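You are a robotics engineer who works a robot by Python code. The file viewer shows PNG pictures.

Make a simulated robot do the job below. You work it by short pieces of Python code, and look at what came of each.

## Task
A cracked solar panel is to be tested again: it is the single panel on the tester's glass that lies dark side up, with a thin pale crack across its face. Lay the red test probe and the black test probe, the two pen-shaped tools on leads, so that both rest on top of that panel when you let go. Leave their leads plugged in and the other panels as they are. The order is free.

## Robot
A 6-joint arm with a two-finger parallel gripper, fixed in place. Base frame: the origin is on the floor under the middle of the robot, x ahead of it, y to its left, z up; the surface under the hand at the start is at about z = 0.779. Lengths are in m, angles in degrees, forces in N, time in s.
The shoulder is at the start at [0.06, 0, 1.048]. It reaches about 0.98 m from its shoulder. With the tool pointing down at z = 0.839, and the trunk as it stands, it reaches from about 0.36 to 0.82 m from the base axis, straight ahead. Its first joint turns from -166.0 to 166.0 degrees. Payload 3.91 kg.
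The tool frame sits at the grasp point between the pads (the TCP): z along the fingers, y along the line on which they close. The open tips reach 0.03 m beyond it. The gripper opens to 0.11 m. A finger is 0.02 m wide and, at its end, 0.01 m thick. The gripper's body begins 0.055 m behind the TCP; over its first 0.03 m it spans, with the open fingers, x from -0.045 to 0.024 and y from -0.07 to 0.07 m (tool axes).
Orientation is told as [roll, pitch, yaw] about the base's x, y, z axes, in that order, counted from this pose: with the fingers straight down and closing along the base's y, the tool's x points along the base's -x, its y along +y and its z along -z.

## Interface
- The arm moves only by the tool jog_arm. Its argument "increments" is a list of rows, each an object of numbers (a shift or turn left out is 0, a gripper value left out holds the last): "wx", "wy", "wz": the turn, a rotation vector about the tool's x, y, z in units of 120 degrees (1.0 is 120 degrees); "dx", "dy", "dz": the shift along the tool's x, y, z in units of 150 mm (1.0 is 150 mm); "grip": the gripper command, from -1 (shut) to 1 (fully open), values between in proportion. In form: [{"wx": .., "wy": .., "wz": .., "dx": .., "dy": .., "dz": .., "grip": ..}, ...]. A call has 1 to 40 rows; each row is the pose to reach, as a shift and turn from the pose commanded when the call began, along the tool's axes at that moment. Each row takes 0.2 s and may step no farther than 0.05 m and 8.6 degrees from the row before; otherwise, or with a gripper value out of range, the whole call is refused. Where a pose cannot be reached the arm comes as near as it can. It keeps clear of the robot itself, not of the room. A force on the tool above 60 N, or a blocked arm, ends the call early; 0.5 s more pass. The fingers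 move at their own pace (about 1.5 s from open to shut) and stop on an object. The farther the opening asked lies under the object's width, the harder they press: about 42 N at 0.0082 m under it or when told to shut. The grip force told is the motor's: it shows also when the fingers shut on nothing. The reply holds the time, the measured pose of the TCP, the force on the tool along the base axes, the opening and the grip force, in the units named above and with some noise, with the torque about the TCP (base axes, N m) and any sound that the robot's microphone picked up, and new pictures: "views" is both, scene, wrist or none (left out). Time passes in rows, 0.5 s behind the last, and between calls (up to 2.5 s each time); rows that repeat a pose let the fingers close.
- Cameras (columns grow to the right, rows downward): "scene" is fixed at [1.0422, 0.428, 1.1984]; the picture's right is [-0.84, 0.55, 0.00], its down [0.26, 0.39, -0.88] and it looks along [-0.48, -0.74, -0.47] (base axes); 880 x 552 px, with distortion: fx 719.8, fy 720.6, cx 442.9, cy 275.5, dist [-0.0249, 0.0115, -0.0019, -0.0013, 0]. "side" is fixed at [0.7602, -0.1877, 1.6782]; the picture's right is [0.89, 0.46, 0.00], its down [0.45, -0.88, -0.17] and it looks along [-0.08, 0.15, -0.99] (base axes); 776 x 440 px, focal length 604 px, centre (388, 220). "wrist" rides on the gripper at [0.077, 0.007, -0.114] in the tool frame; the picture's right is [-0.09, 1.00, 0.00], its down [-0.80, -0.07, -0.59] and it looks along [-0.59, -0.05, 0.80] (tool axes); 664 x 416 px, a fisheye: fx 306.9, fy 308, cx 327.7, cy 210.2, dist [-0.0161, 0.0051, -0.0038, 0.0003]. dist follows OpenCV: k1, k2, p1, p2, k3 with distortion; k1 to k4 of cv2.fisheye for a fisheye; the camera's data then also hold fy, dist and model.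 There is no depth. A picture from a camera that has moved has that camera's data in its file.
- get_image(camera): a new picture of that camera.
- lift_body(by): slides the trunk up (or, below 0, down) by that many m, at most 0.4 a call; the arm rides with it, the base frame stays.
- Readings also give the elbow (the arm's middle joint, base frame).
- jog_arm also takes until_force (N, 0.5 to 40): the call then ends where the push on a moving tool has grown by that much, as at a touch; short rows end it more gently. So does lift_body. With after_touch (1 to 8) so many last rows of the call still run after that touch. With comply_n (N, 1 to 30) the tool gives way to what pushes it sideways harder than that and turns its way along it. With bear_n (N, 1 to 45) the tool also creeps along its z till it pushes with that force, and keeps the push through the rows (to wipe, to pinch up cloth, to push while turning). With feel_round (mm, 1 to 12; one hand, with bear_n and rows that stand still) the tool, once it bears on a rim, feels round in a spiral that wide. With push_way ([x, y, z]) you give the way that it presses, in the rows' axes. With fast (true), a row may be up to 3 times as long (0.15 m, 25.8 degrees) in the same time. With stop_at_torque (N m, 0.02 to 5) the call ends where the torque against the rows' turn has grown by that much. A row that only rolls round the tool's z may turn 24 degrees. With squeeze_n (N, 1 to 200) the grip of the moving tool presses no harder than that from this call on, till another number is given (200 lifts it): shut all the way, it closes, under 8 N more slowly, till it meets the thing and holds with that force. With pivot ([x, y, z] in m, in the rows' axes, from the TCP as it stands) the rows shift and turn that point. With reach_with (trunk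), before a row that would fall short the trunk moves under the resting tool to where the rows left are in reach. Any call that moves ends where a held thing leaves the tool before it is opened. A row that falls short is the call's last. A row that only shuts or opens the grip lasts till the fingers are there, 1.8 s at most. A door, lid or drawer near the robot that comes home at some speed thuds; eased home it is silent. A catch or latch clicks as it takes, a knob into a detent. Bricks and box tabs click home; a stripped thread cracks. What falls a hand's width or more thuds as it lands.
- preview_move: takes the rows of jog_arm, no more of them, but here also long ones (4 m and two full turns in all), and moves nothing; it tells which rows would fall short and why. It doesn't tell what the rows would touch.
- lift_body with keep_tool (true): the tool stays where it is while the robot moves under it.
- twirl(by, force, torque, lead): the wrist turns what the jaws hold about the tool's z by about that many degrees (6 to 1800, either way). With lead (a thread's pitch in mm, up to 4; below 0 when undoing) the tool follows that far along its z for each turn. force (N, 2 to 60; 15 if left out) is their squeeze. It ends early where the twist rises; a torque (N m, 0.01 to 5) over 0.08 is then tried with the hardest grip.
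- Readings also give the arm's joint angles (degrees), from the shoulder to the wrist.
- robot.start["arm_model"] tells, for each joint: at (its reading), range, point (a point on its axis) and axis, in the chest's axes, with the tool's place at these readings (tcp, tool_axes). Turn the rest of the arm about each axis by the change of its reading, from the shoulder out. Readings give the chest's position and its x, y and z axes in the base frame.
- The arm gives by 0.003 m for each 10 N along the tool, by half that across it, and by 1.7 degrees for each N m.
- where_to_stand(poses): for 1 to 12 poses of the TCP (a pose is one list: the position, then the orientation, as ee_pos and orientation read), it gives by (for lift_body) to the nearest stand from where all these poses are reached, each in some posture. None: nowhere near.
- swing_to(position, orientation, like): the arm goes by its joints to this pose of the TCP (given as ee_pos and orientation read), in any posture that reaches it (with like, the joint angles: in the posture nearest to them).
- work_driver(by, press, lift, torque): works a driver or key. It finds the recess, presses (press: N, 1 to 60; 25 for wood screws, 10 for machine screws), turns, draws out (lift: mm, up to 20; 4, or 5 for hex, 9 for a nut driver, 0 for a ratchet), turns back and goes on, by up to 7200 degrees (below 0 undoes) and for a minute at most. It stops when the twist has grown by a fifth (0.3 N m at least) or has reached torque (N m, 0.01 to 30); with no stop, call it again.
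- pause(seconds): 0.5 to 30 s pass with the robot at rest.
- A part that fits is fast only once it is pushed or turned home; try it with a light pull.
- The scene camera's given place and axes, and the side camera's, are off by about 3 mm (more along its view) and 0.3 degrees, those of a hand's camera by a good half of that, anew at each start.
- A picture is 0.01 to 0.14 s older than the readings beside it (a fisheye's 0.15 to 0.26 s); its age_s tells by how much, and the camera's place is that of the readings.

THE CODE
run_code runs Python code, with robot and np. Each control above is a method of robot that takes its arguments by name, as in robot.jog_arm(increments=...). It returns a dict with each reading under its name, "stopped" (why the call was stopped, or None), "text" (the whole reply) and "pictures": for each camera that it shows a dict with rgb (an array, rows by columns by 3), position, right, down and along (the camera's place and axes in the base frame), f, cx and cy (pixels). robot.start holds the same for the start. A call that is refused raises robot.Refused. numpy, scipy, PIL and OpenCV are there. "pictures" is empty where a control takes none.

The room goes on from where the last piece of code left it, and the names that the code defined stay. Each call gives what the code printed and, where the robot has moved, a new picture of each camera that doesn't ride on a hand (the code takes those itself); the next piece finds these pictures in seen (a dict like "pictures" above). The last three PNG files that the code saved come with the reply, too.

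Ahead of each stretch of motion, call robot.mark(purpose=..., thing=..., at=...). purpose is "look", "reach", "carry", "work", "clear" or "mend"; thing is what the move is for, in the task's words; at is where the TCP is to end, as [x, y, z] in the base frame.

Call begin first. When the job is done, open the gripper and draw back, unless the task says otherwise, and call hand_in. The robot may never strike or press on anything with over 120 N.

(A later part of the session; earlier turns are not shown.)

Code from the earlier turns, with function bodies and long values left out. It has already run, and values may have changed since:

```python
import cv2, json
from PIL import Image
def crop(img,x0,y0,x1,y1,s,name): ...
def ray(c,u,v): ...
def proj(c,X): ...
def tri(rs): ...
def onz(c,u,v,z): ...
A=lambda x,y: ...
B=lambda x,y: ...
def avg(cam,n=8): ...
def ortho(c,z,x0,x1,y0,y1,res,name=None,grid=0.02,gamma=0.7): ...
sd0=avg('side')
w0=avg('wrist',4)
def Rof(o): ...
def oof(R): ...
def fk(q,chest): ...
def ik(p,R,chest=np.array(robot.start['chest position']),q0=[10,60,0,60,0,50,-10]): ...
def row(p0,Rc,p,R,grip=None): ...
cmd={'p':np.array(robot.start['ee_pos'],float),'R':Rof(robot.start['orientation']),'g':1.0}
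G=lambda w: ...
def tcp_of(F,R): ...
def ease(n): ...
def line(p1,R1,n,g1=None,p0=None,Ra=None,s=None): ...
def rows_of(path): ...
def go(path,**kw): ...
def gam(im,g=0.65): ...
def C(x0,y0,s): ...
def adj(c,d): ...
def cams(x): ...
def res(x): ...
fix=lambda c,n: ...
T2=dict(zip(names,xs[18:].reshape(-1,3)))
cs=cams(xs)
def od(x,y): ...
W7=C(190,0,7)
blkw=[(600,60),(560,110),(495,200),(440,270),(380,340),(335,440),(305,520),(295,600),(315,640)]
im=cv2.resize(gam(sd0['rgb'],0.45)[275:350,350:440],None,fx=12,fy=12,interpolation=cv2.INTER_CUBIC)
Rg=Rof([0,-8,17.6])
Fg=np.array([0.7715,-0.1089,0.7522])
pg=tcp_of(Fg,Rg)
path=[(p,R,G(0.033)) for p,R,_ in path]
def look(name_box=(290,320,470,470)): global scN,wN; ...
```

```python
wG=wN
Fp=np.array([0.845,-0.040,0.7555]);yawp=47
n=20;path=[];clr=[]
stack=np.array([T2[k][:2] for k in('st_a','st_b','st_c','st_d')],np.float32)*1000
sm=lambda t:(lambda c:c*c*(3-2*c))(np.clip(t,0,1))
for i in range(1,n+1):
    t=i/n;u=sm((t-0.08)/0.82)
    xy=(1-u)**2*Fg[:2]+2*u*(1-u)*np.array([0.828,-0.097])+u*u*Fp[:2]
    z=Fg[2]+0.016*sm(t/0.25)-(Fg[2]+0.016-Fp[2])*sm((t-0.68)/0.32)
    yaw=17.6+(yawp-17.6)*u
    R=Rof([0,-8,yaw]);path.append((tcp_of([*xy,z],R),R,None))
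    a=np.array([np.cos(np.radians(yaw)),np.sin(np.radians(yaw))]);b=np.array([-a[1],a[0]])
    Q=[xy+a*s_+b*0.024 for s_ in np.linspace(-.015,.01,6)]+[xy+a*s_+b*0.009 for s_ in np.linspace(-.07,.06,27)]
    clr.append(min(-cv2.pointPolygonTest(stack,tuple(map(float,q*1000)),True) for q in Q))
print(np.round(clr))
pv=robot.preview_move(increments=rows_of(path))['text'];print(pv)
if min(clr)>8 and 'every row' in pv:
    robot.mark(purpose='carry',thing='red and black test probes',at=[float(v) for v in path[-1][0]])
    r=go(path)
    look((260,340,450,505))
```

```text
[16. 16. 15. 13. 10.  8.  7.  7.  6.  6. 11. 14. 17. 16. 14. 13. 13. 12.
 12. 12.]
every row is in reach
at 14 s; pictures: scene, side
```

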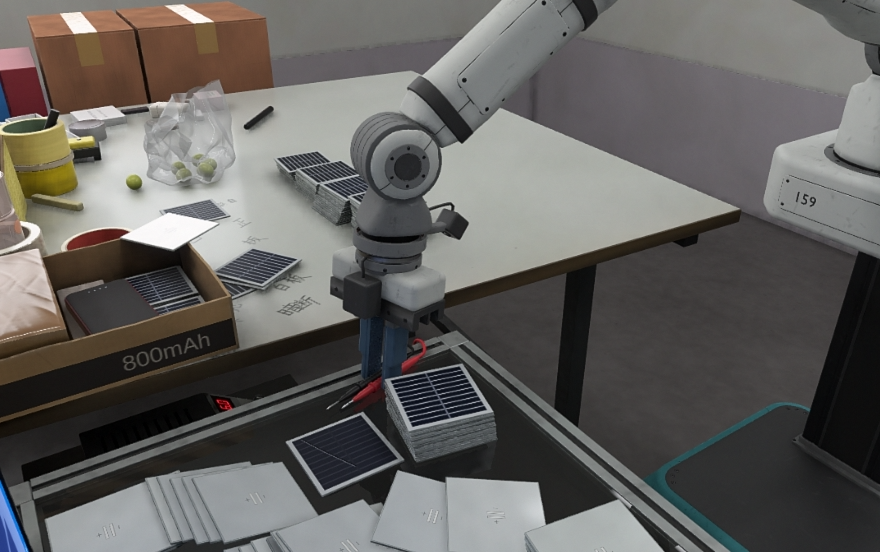

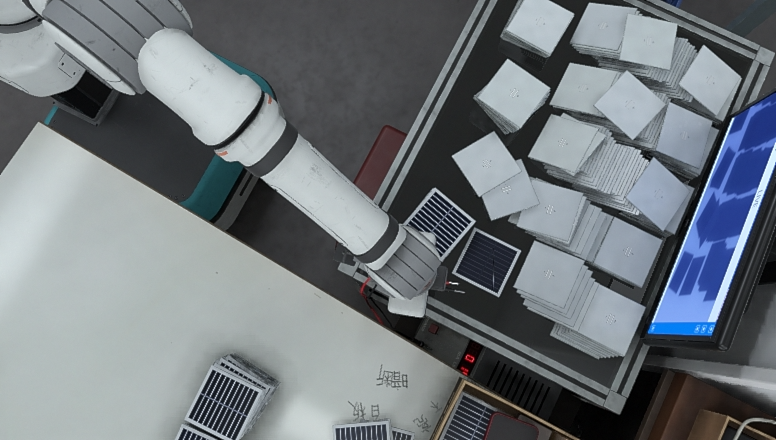

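```python
path=[];clr=[]
for i in range(1,n+1):
    t=i/n;u=sm((t-0.08)/0.82)
    xy=(1-u)**2*Fg[:2]+2*u*(1-u)*np.array([0.836,-0.107])+u*u*Fp[:2]
    z=Fg[2]+0.016*sm(t/0.25)-(Fg[2]+0.016-Fp[2])*sm((t-0.68)/0.32)
    yaw=17.6+(yawp-17.6)*u
    R=Rof([0,-8,yaw]);path.append((tcp_of([*xy,z],R),R,None))
    a=np.array([np.cos(np.radians(yaw)),np.sin(np.radians(yaw))]);b=np.array([-a[1],a[0]])
    Q=[xy+a*s_+b*0.024 for s_ in np.linspace(-.015,.01,6)]+[xy+a*s_+b*0.009 for s_ in np.linspace(-.07,.06,27)]
    clr.append(min(-cv2.pointPolygonTest(stack,tuple(map(float,q*1000)),True) for q in Q))
print(np.round(clr))
pv=robot.preview_move(increments=rows_of(path))['text'];print(pv)
if min(clr)>8 and 'every row' in pv:
    robot.mark(purpose='carry',thing='red and black test probes',at=[float(v) for v in path[-1][0]])
    r=go(path)
    look((260,340,450,505))
```

```text
[16. 16. 15. 14. 12. 11. 12. 13. 13. 12. 15. 18. 20. 19. 16. 14. 13. 12.
 12. 12.]
every row is in reach
t: 20.8
ee_pos: [0.843, -0.0432, 0.7858]
orientation: [0.0, -8.1, 46.8]
contact_force: [0.5, -0.2, -0.7]
torque: [-0.02, 0.03, 0.02]
grip_width: 0.0179
gripper_force: 8.8
joint angles: [4.8, 82.2, 0.0, 25.6, 6.8, 67.4, -54.0]
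elbow: [0.4595, -0.0343, 1.0631]
joints allow a turn about the tool's z of: [220.0, -110.0]
trunk travel left (down, up): [-0.473, 0.137]
chest position: [0.0012, -0.0003, 1.0481]
chest axes: [[1.0, 0.0, -0.0004], [0.0, 1.0, 0.0], [0.0004, 0.0, 1.0]]
at 22 s; pictures: scene, side, a.png, b.png
```

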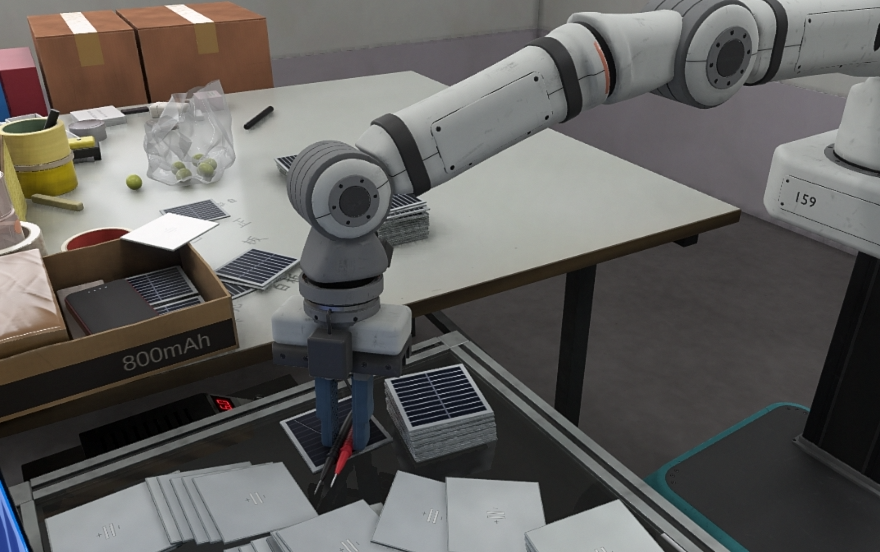

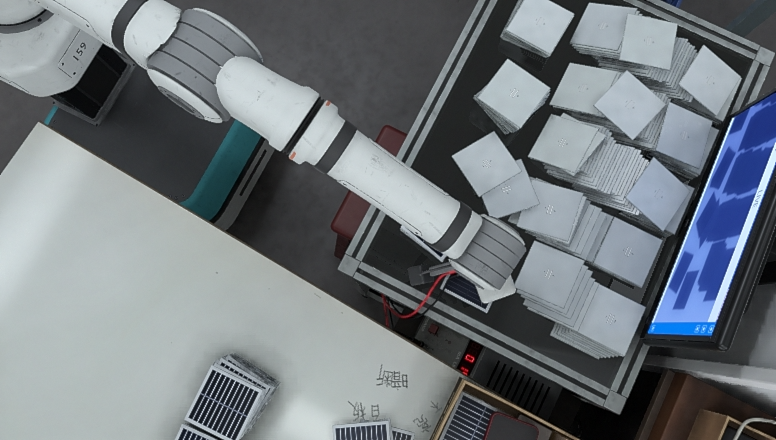

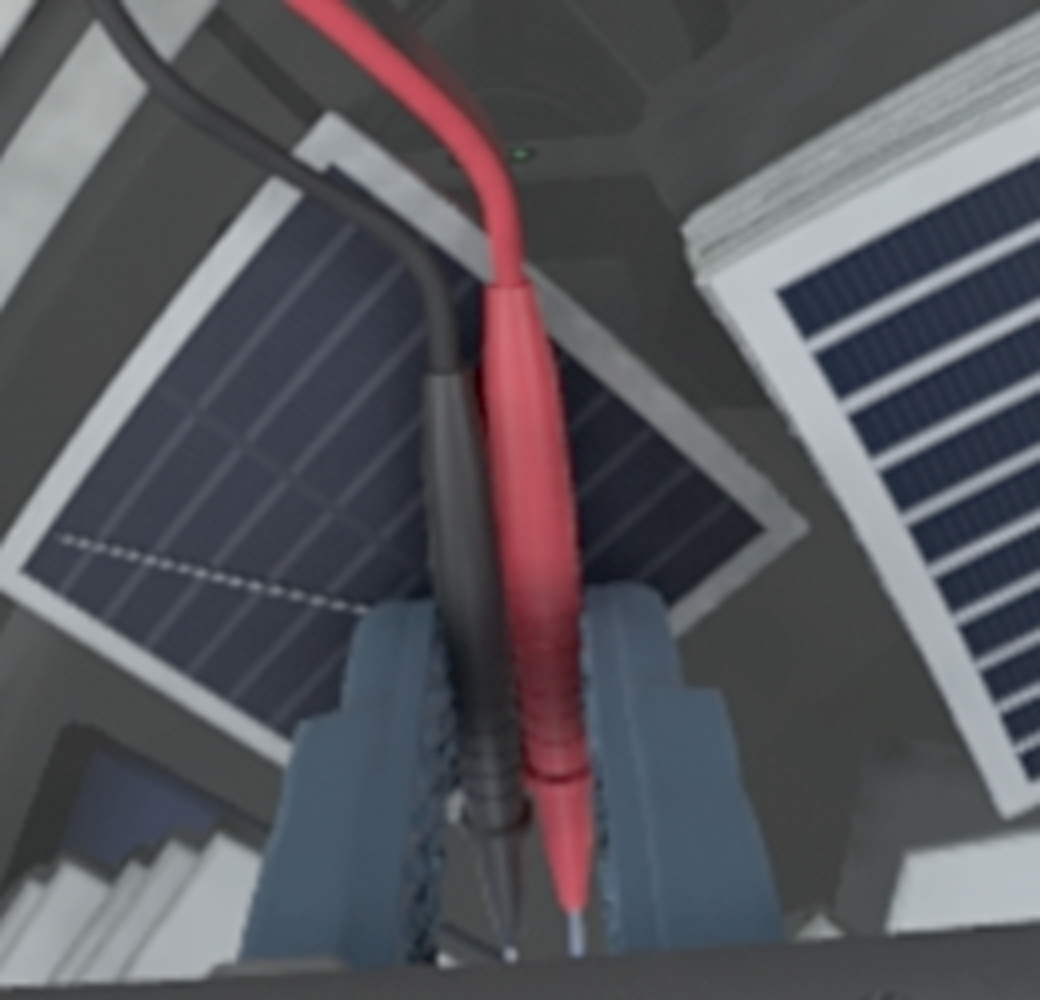

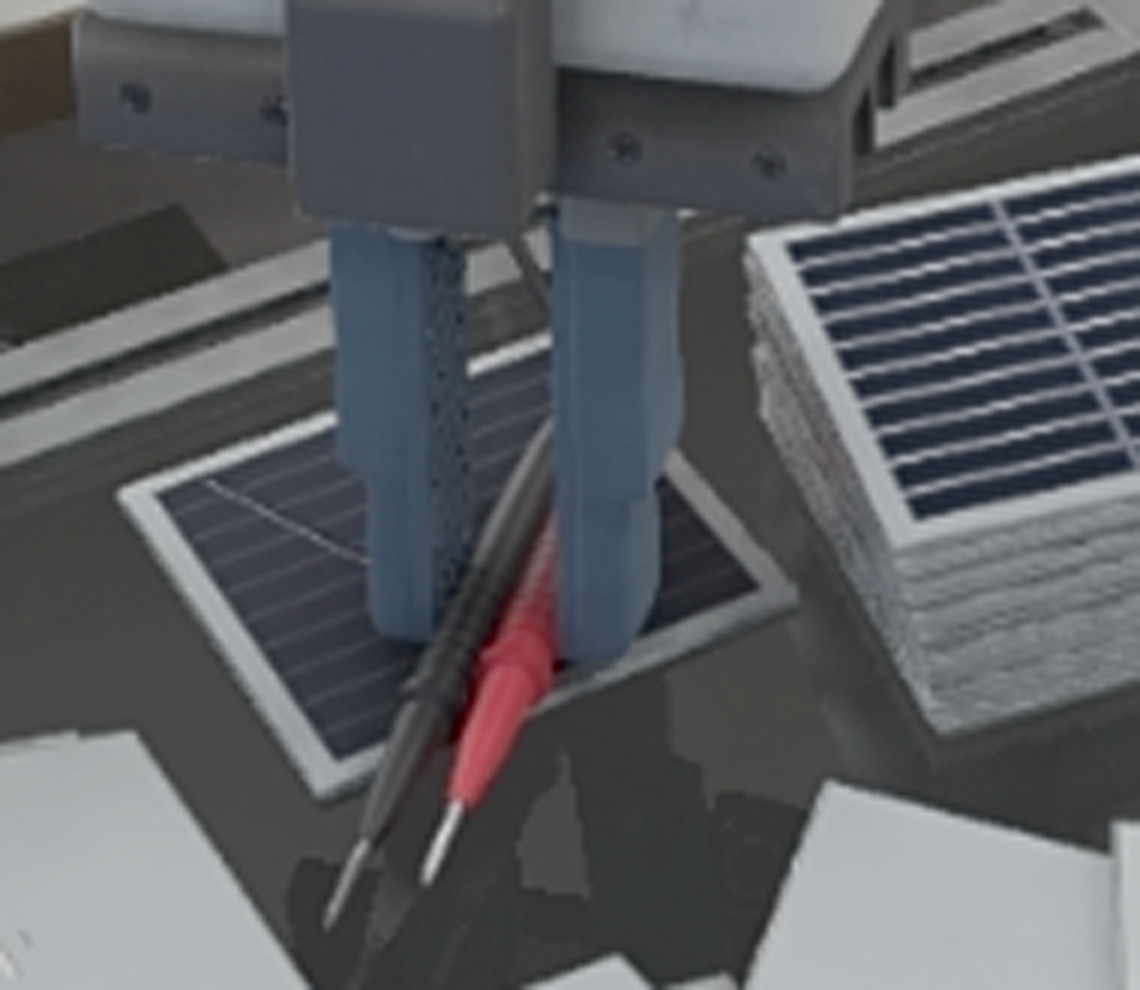

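```python
W4=C(200,0,4);S6=C(260,340,6)
for k,w_,s_ in (('a',(331,110),None),('b',(-5,585),(115,493)),('c',None,(320,793)),('d',(809,524),(797,595))):
    o=[k,T2['pan_'+k]]
    if w_: o.append(onz(wN,*W4(*w_),0.7515))
    if s_: o.append(onz(scN,*S6(*s_),0.7515))
    if w_ and s_: o.append(tri([ray(wN,*W4(*w_)),ray(scN,*S6(*s_))]))
    print(o)
wP=wN;scP=scN
w2=fix(avg('wrist',5),'wrist');sd2=fix(avg('side',5),'side');sc2=fix(avg('scene',5),'scene')
Image.fromarray(cv2.resize(gam(w2['rgb']),None,fx=2,fy=2,interpolation=cv2.INTER_CUBIC)).save('a.png')
ortho(sd2,0.752,0.66,0.94,-0.22,0.02,0.0003,'b.png')
ortho(w2,0.7515,0.74,0.92,-0.17,0.02,0.0002,'c.png')
```

```text
['a', array([ 0.8102, -0.075 ,  0.7512]), array([ 0.8051, -0.1044,  0.7515])]
['b', array([ 0.8901, -0.075 ,  0.7513]), array([ 0.8842, -0.1028,  0.7515]), array([ 0.8847, -0.1046,  0.7515]), (array([ 0.8845, -0.1032,  0.752 ]), [0.0006578442464147471, 0.0006578442464149084])]
['c', array([0.8897, 0.0047, 0.7514]), array([ 0.885 , -0.025 ,  0.7515])]
['d', array([0.8107, 0.0049, 0.7519]), array([ 0.8059, -0.0256,  0.7515]), array([ 0.8057, -0.0248,  0.7515]), (array([ 0.8057, -0.0252,  0.7511]), [0.0002701777934786471, 0.00027017779347879875])]
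at 26 s; pictures: a.png, b.png, c.png
```

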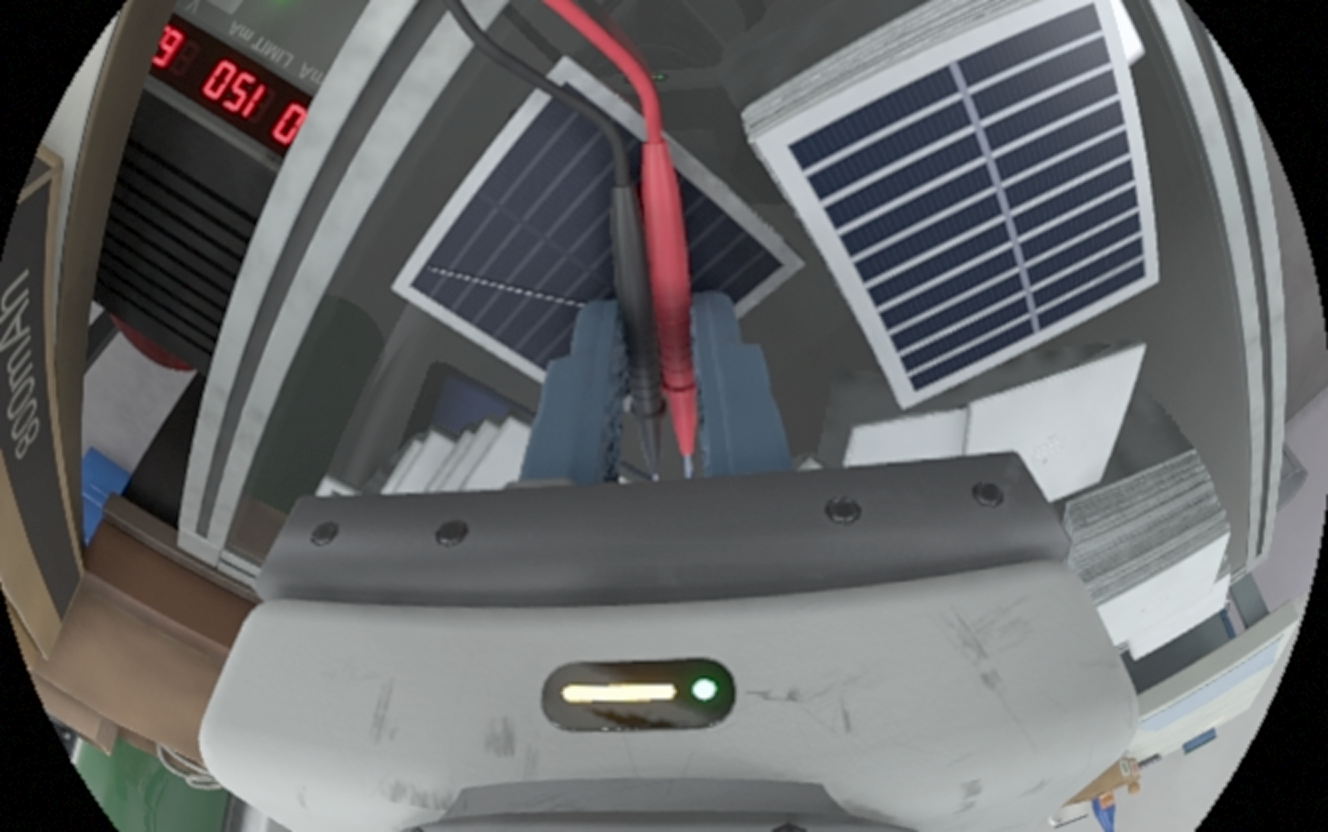

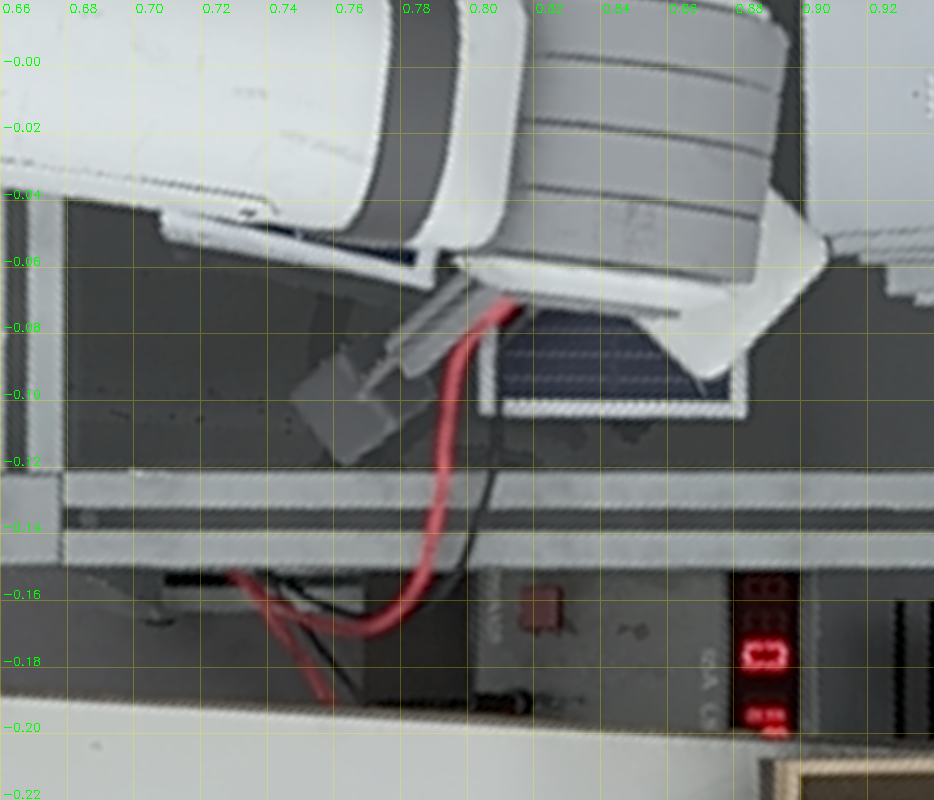

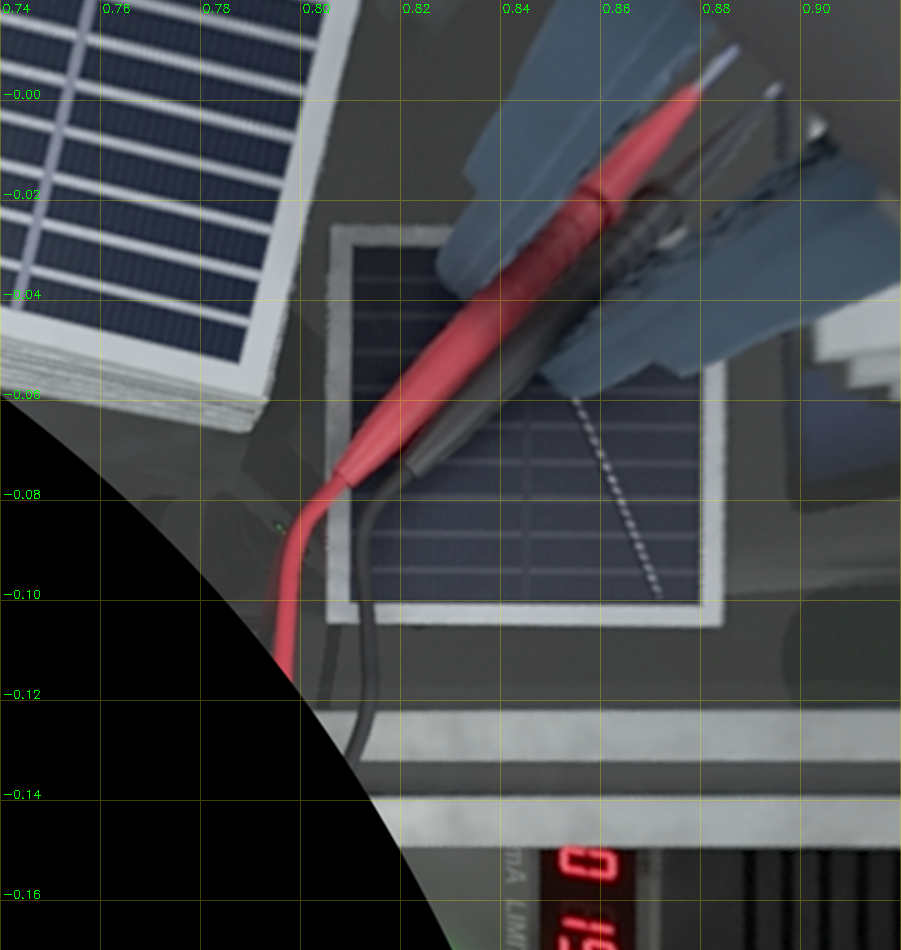

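```python
Fq=np.array([0.8425,-0.0680,0.7537]);yq=49
n=10;path=[]
for i in range(1,n+1):
    t=i/n;u=sm(t/0.75)
    xy=Fp[:2]+(Fq[:2]-Fp[:2])*u
    z=Fp[2]+0.003*sm(t/0.25)-(Fp[2]+0.003-Fq[2])*sm((t-0.55)/0.45)
    R=Rof([0,-8,yawp+(yq-yawp)*u]);path.append((tcp_of([*xy,z],R),R,None))
pv=robot.preview_move(increments=rows_of(path))['text'];print(pv)
robot.mark(purpose='carry',thing='red and black test probes',at=[float(v) for v in path[-1][0]])
r=go(path)
look((255,330,445,495))
ortho(wN,0.7515,0.74,0.92,-0.17,0.02,0.0002,'c.png')
```

```text
every row is in reach
t: 29.7
ee_pos: [0.8412, -0.0706, 0.7838]
orientation: [0.0, -7.9, 49.0]
contact_force: [0.9, 0.3, 1.2]
torque: [0.04, -0.03, -0.04]
grip_width: 0.0179
gripper_force: 9.0
joint angles: [6.9, 83.9, 0.0, 22.1, 7.0, 69.7, -58.0]
elbow: [0.46, -0.0489, 1.0525]
joints allow a turn about the tool's z of: [230.0, -110.0]
trunk travel left (down, up): [-0.473, 0.137]
chest position: [0.0011, -0.0003, 1.0482]
chest axes: [[1.0, 0.0, -0.0003], [0.0, 1.0, 0.0], [0.0003, 0.0, 1.0]]
at 31 s; pictures: scene, side, a.png, b.png, c.png
```

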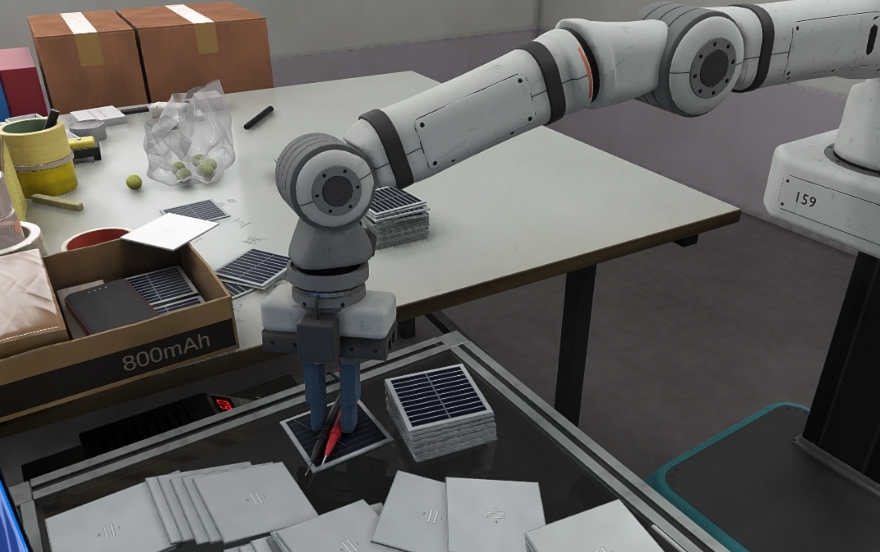

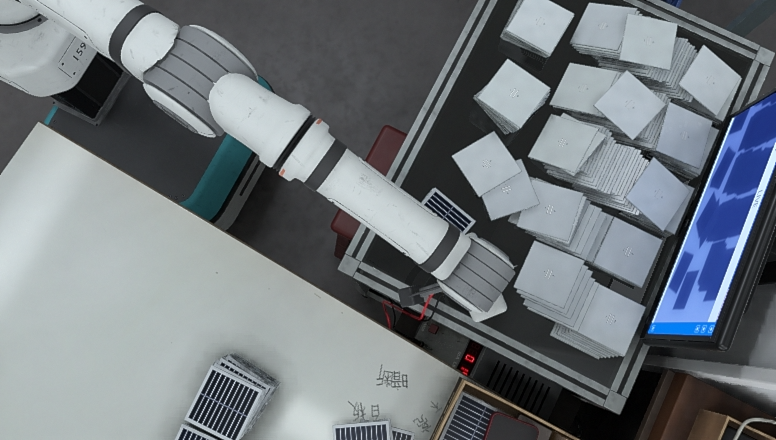

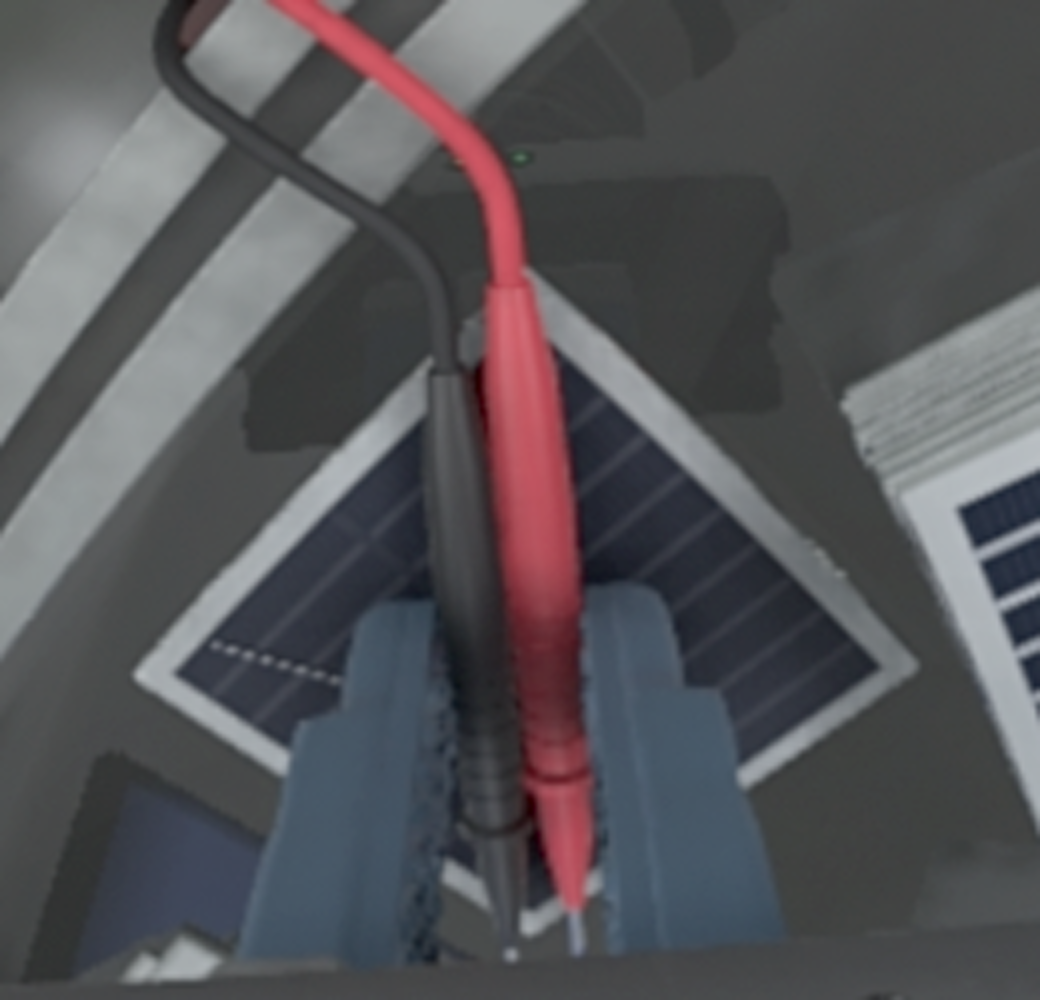

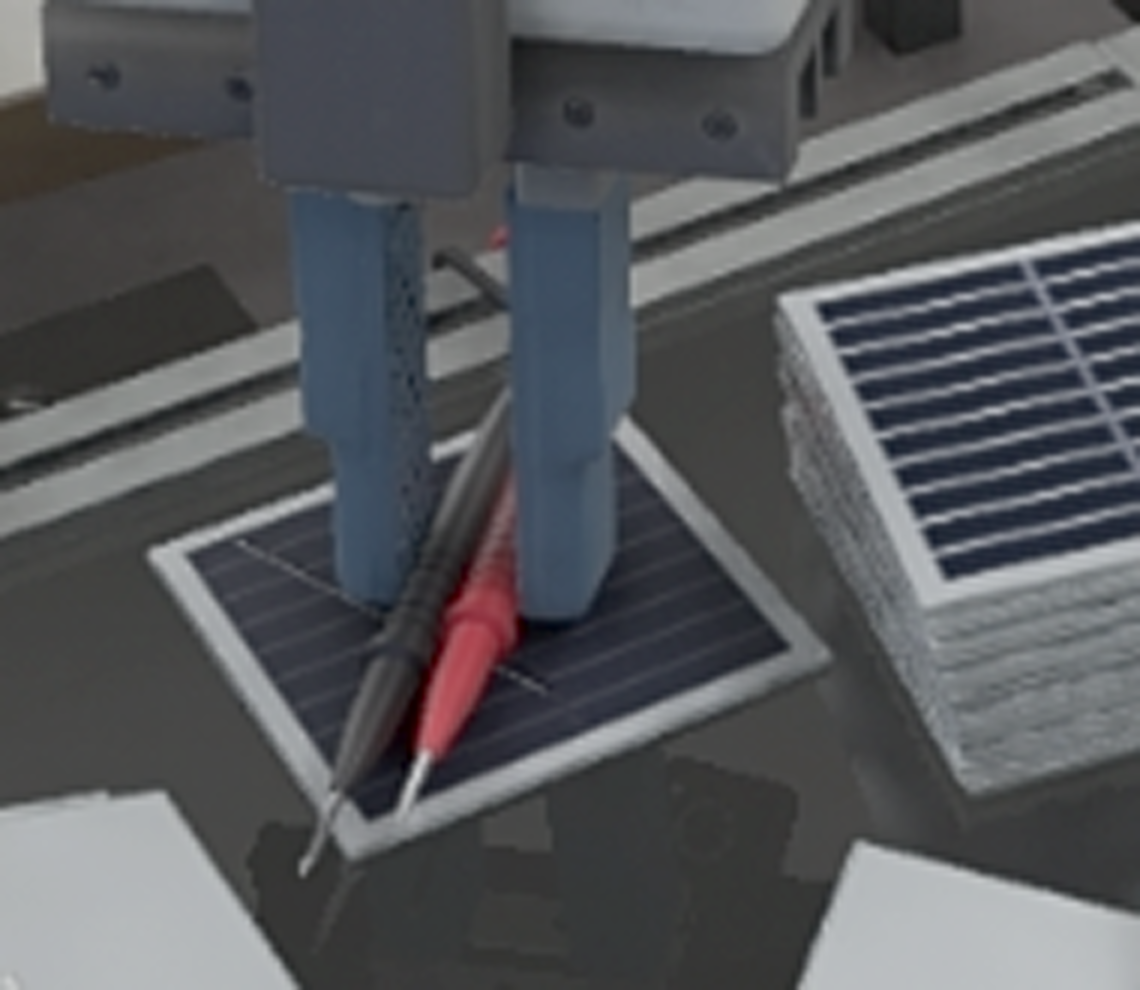

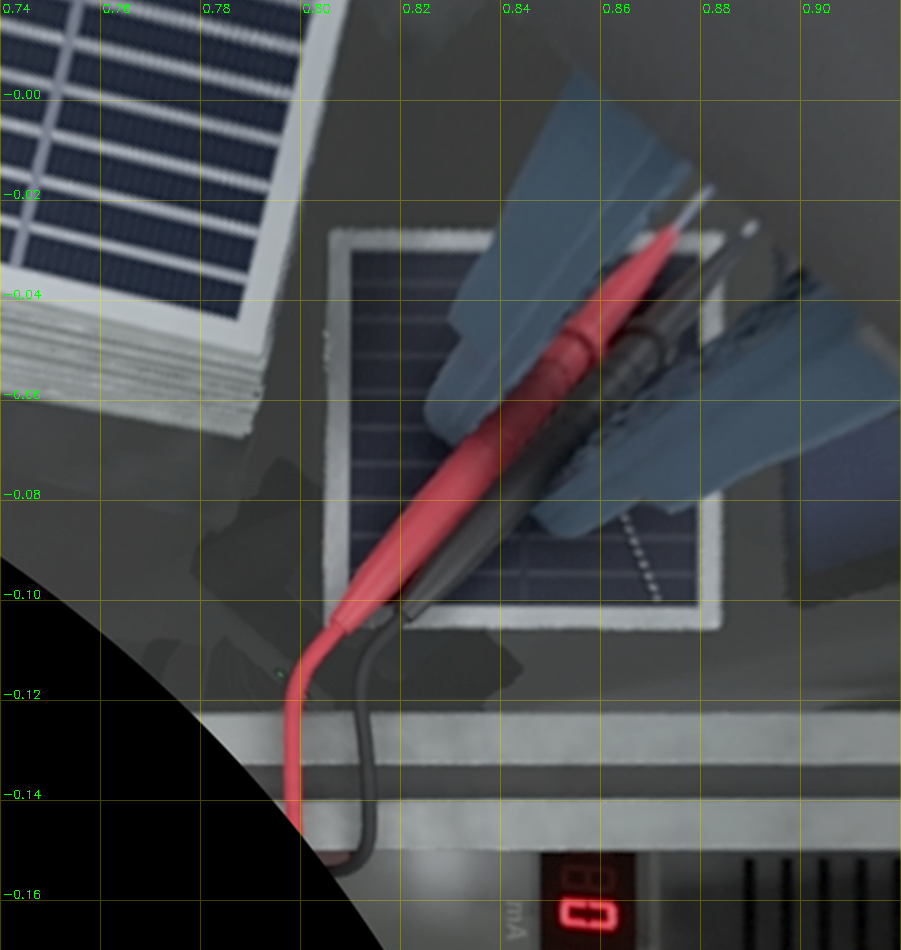

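```python
Rup=Rof([0,-8,35]);pup=np.array([0.74,-0.09,0.93])
robot.mark(purpose='clear',thing='red and black test probes',at=[float(v) for v in pup])
r=go([(cmd['p'],cmd['R'],G(0.032))])
look((255,330,445,495))
```

```text
t: 31.5
ee_pos: [0.8409, -0.0724, 0.7829]
orientation: [0.0, -7.9, 49.0]
contact_force: [0.6, 0.5, 0.9]
mean force: [-0.1, 0.18, 1.23]
torque: [-0.03, 0.04, 0.0]
grip_width: 0.0318
gripper_force: 0.1
joint angles: [7.0, 83.7, 0.0, 22.5, 7.0, 69.5, -58.0]
elbow: [0.4592, -0.0492, 1.0535]
joints allow a turn about the tool's z of: [230.0, -110.0]
trunk travel left (down, up): [-0.473, 0.137]
chest position: [0.001, -0.0003, 1.0482]
chest axes: [[1.0, 0.0, -0.0002], [0.0, 1.0, 0.0], [0.0002, 0.0, 1.0]]
at 33 s; pictures: scene, side, a.png, b.png
```

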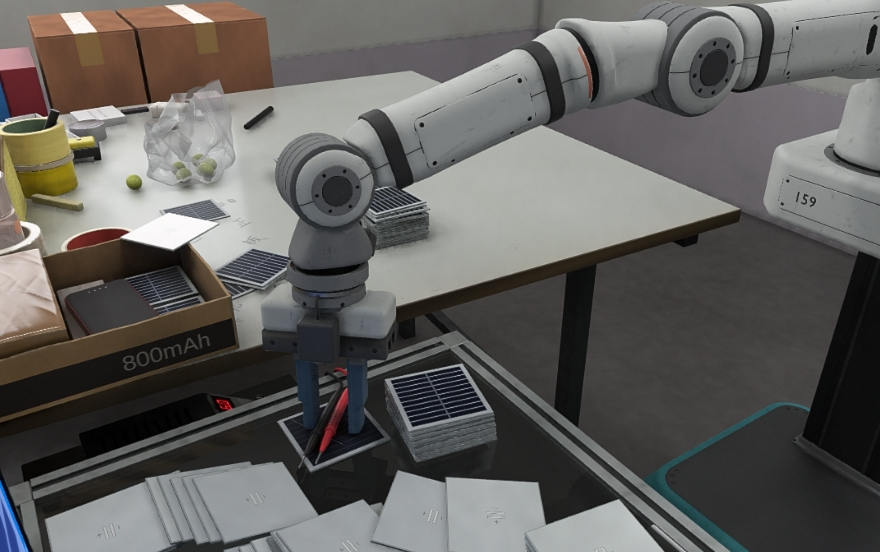

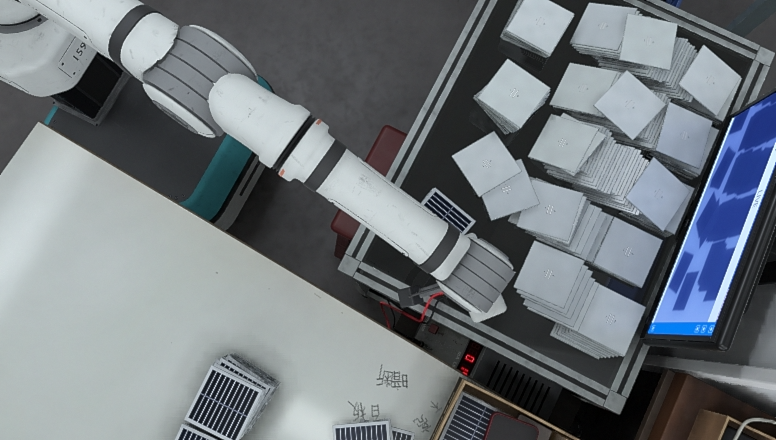

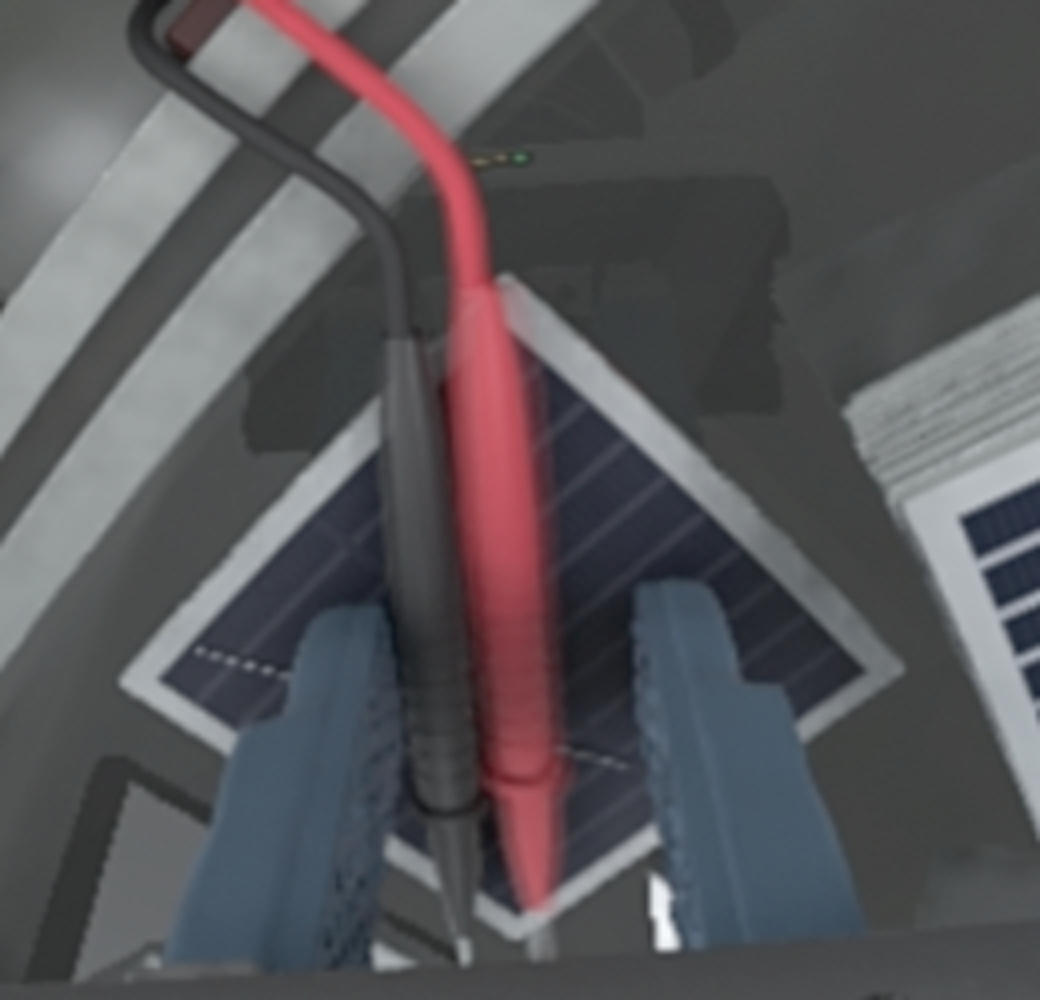

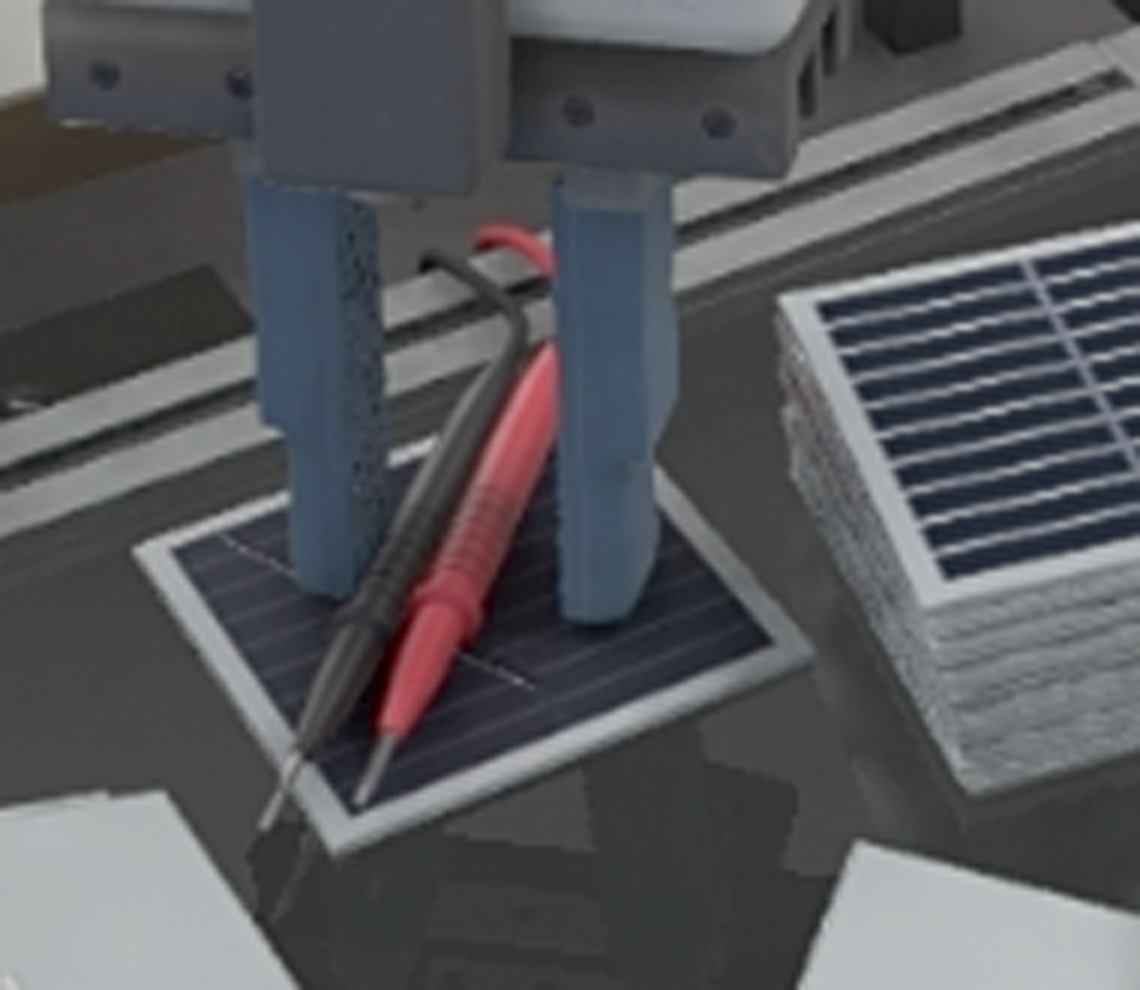

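```python
look((255,330,445,495))
crop(gam(wN['rgb'],0.5),265,110,375,230,9,'a.png')
crop(gam(scN['rgb'],0.5),290,385,375,475,12,'b.png')
ortho(wN,0.7565,0.78,0.90,-0.14,-0.01,0.00013,'c.png',gamma=0.5)
```

```text
at 33 s; pictures: a.png, b.png, c.png
```

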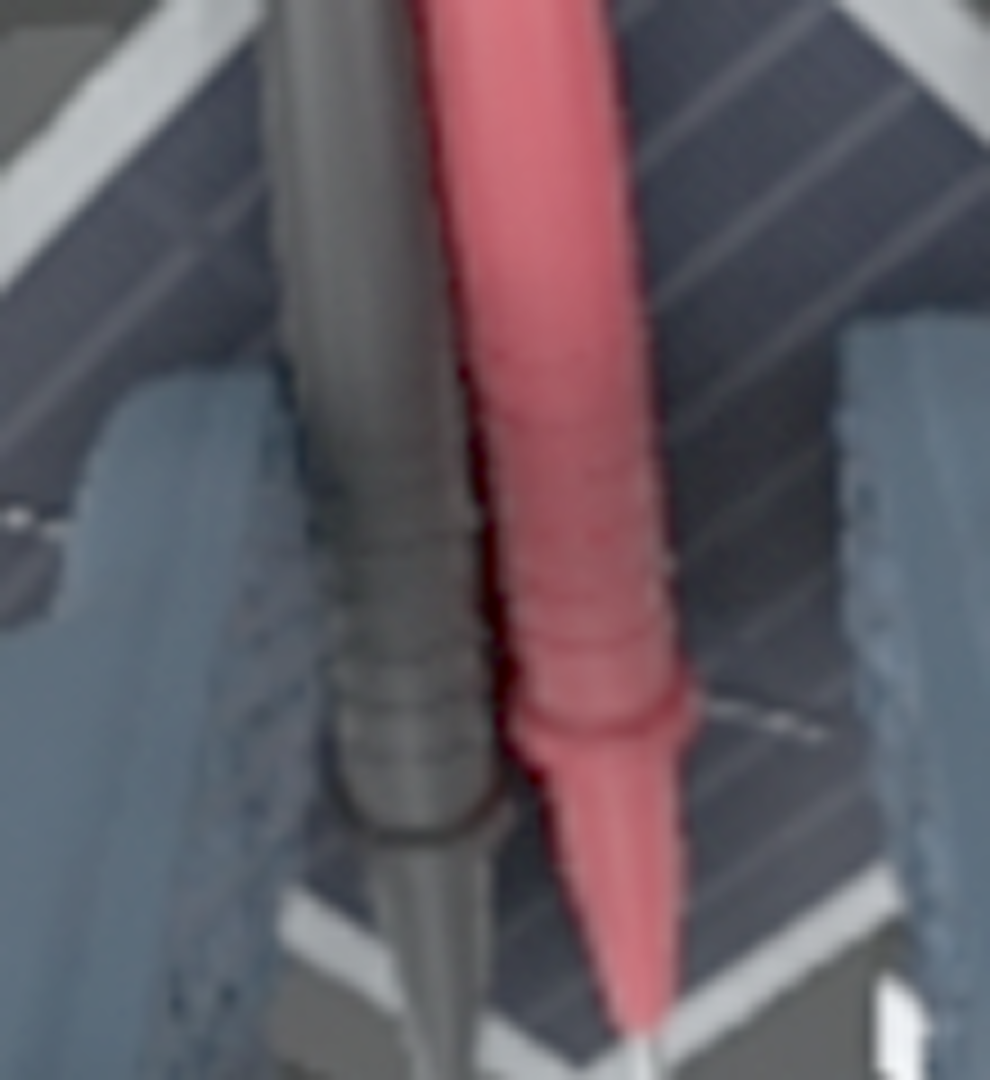

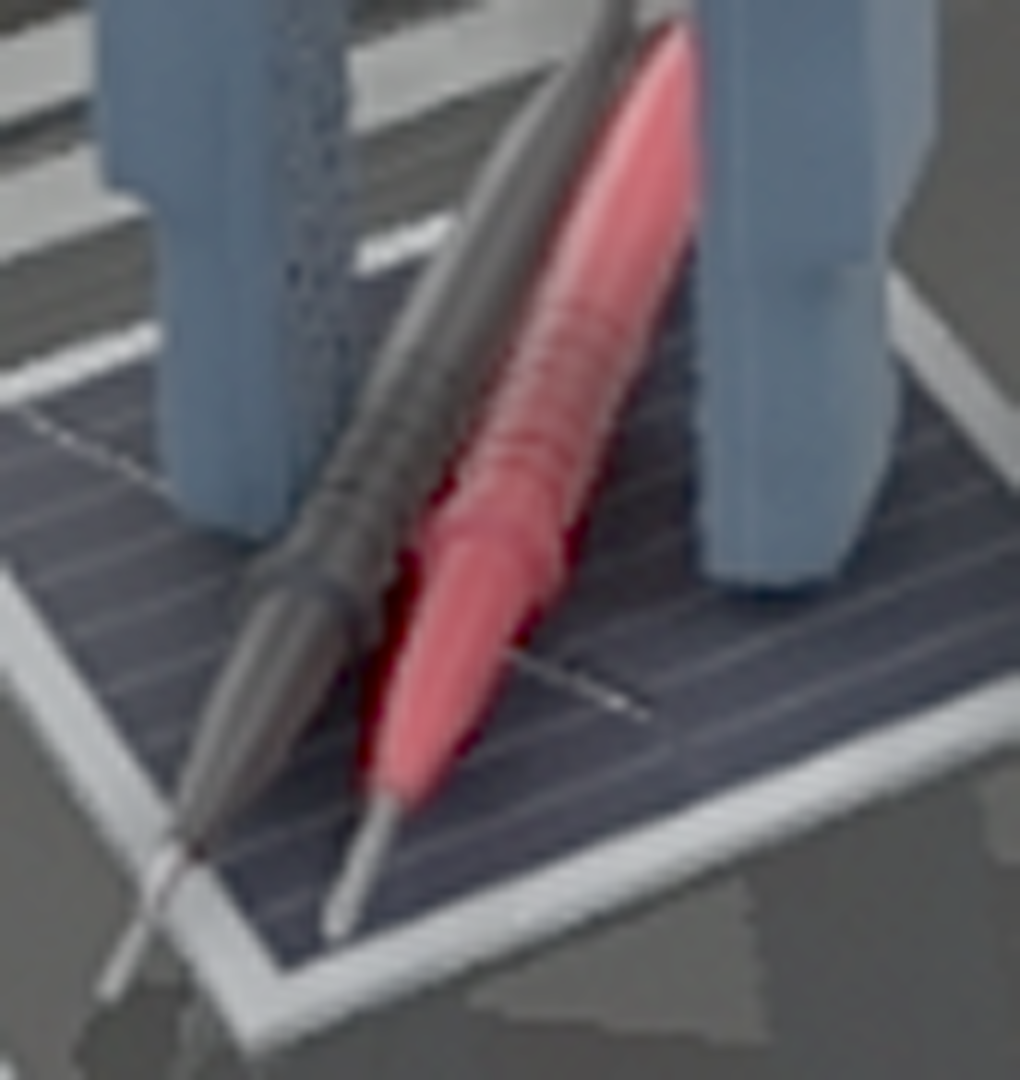

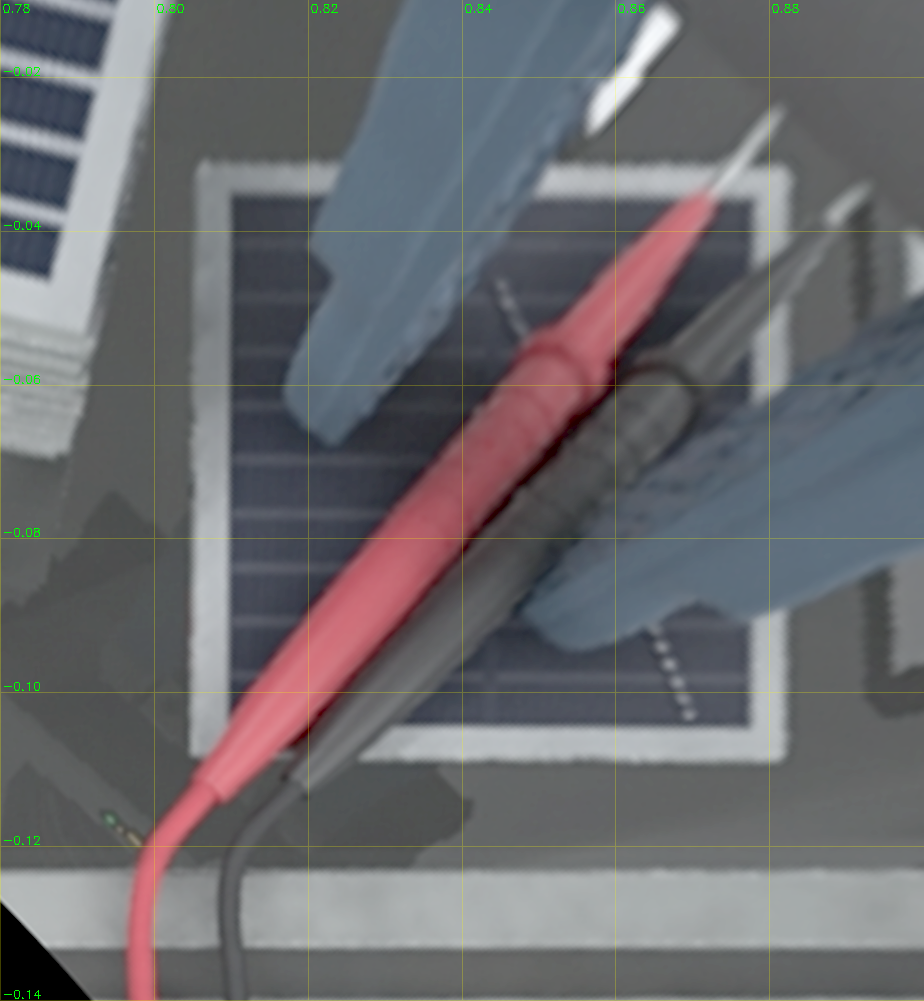

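```python
p=cmd['p'].copy();R=cmd['R']
up=np.array([0,0,1.])
r=go([(p+0.001*up,R,G(0.032)),(p+0.0018*up,R,G(0.032)),(p+0.002*up,R,G(0.036)),(p+0.0021*up,R,G(0.041)),(p+0.0022*up,R,G(0.046))])
look((255,330,445,495))
ortho(wN,0.7565,0.78,0.90,-0.14,-0.01,0.00013,'c.png',gamma=0.5)
```

```text
t: 34.5
ee_pos: [0.84, -0.0706, 0.785]
orientation: [0.2, -7.7, 48.9]
contact_force: [0.7, 0.4, -0.6]
torque: [0.01, 0.02, -0.01]
grip_width: 0.0457
gripper_force: 0.0
joint angles: [6.9, 83.3, 0.0, 22.9, 6.9, 69.6, -57.9]
elbow: [0.4591, -0.0484, 1.057]
joints allow a turn about the tool's z of: [230.0, -110.0]
trunk travel left (down, up): [-0.473, 0.137]
chest position: [0.0013, -0.0003, 1.0481]
chest axes: [[1.0, 0.0, -0.0005], [0.0, 1.0, 0.0], [0.0005, 0.0, 1.0]]
at 35 s; pictures: scene, side, a.png, b.png, c.png
```

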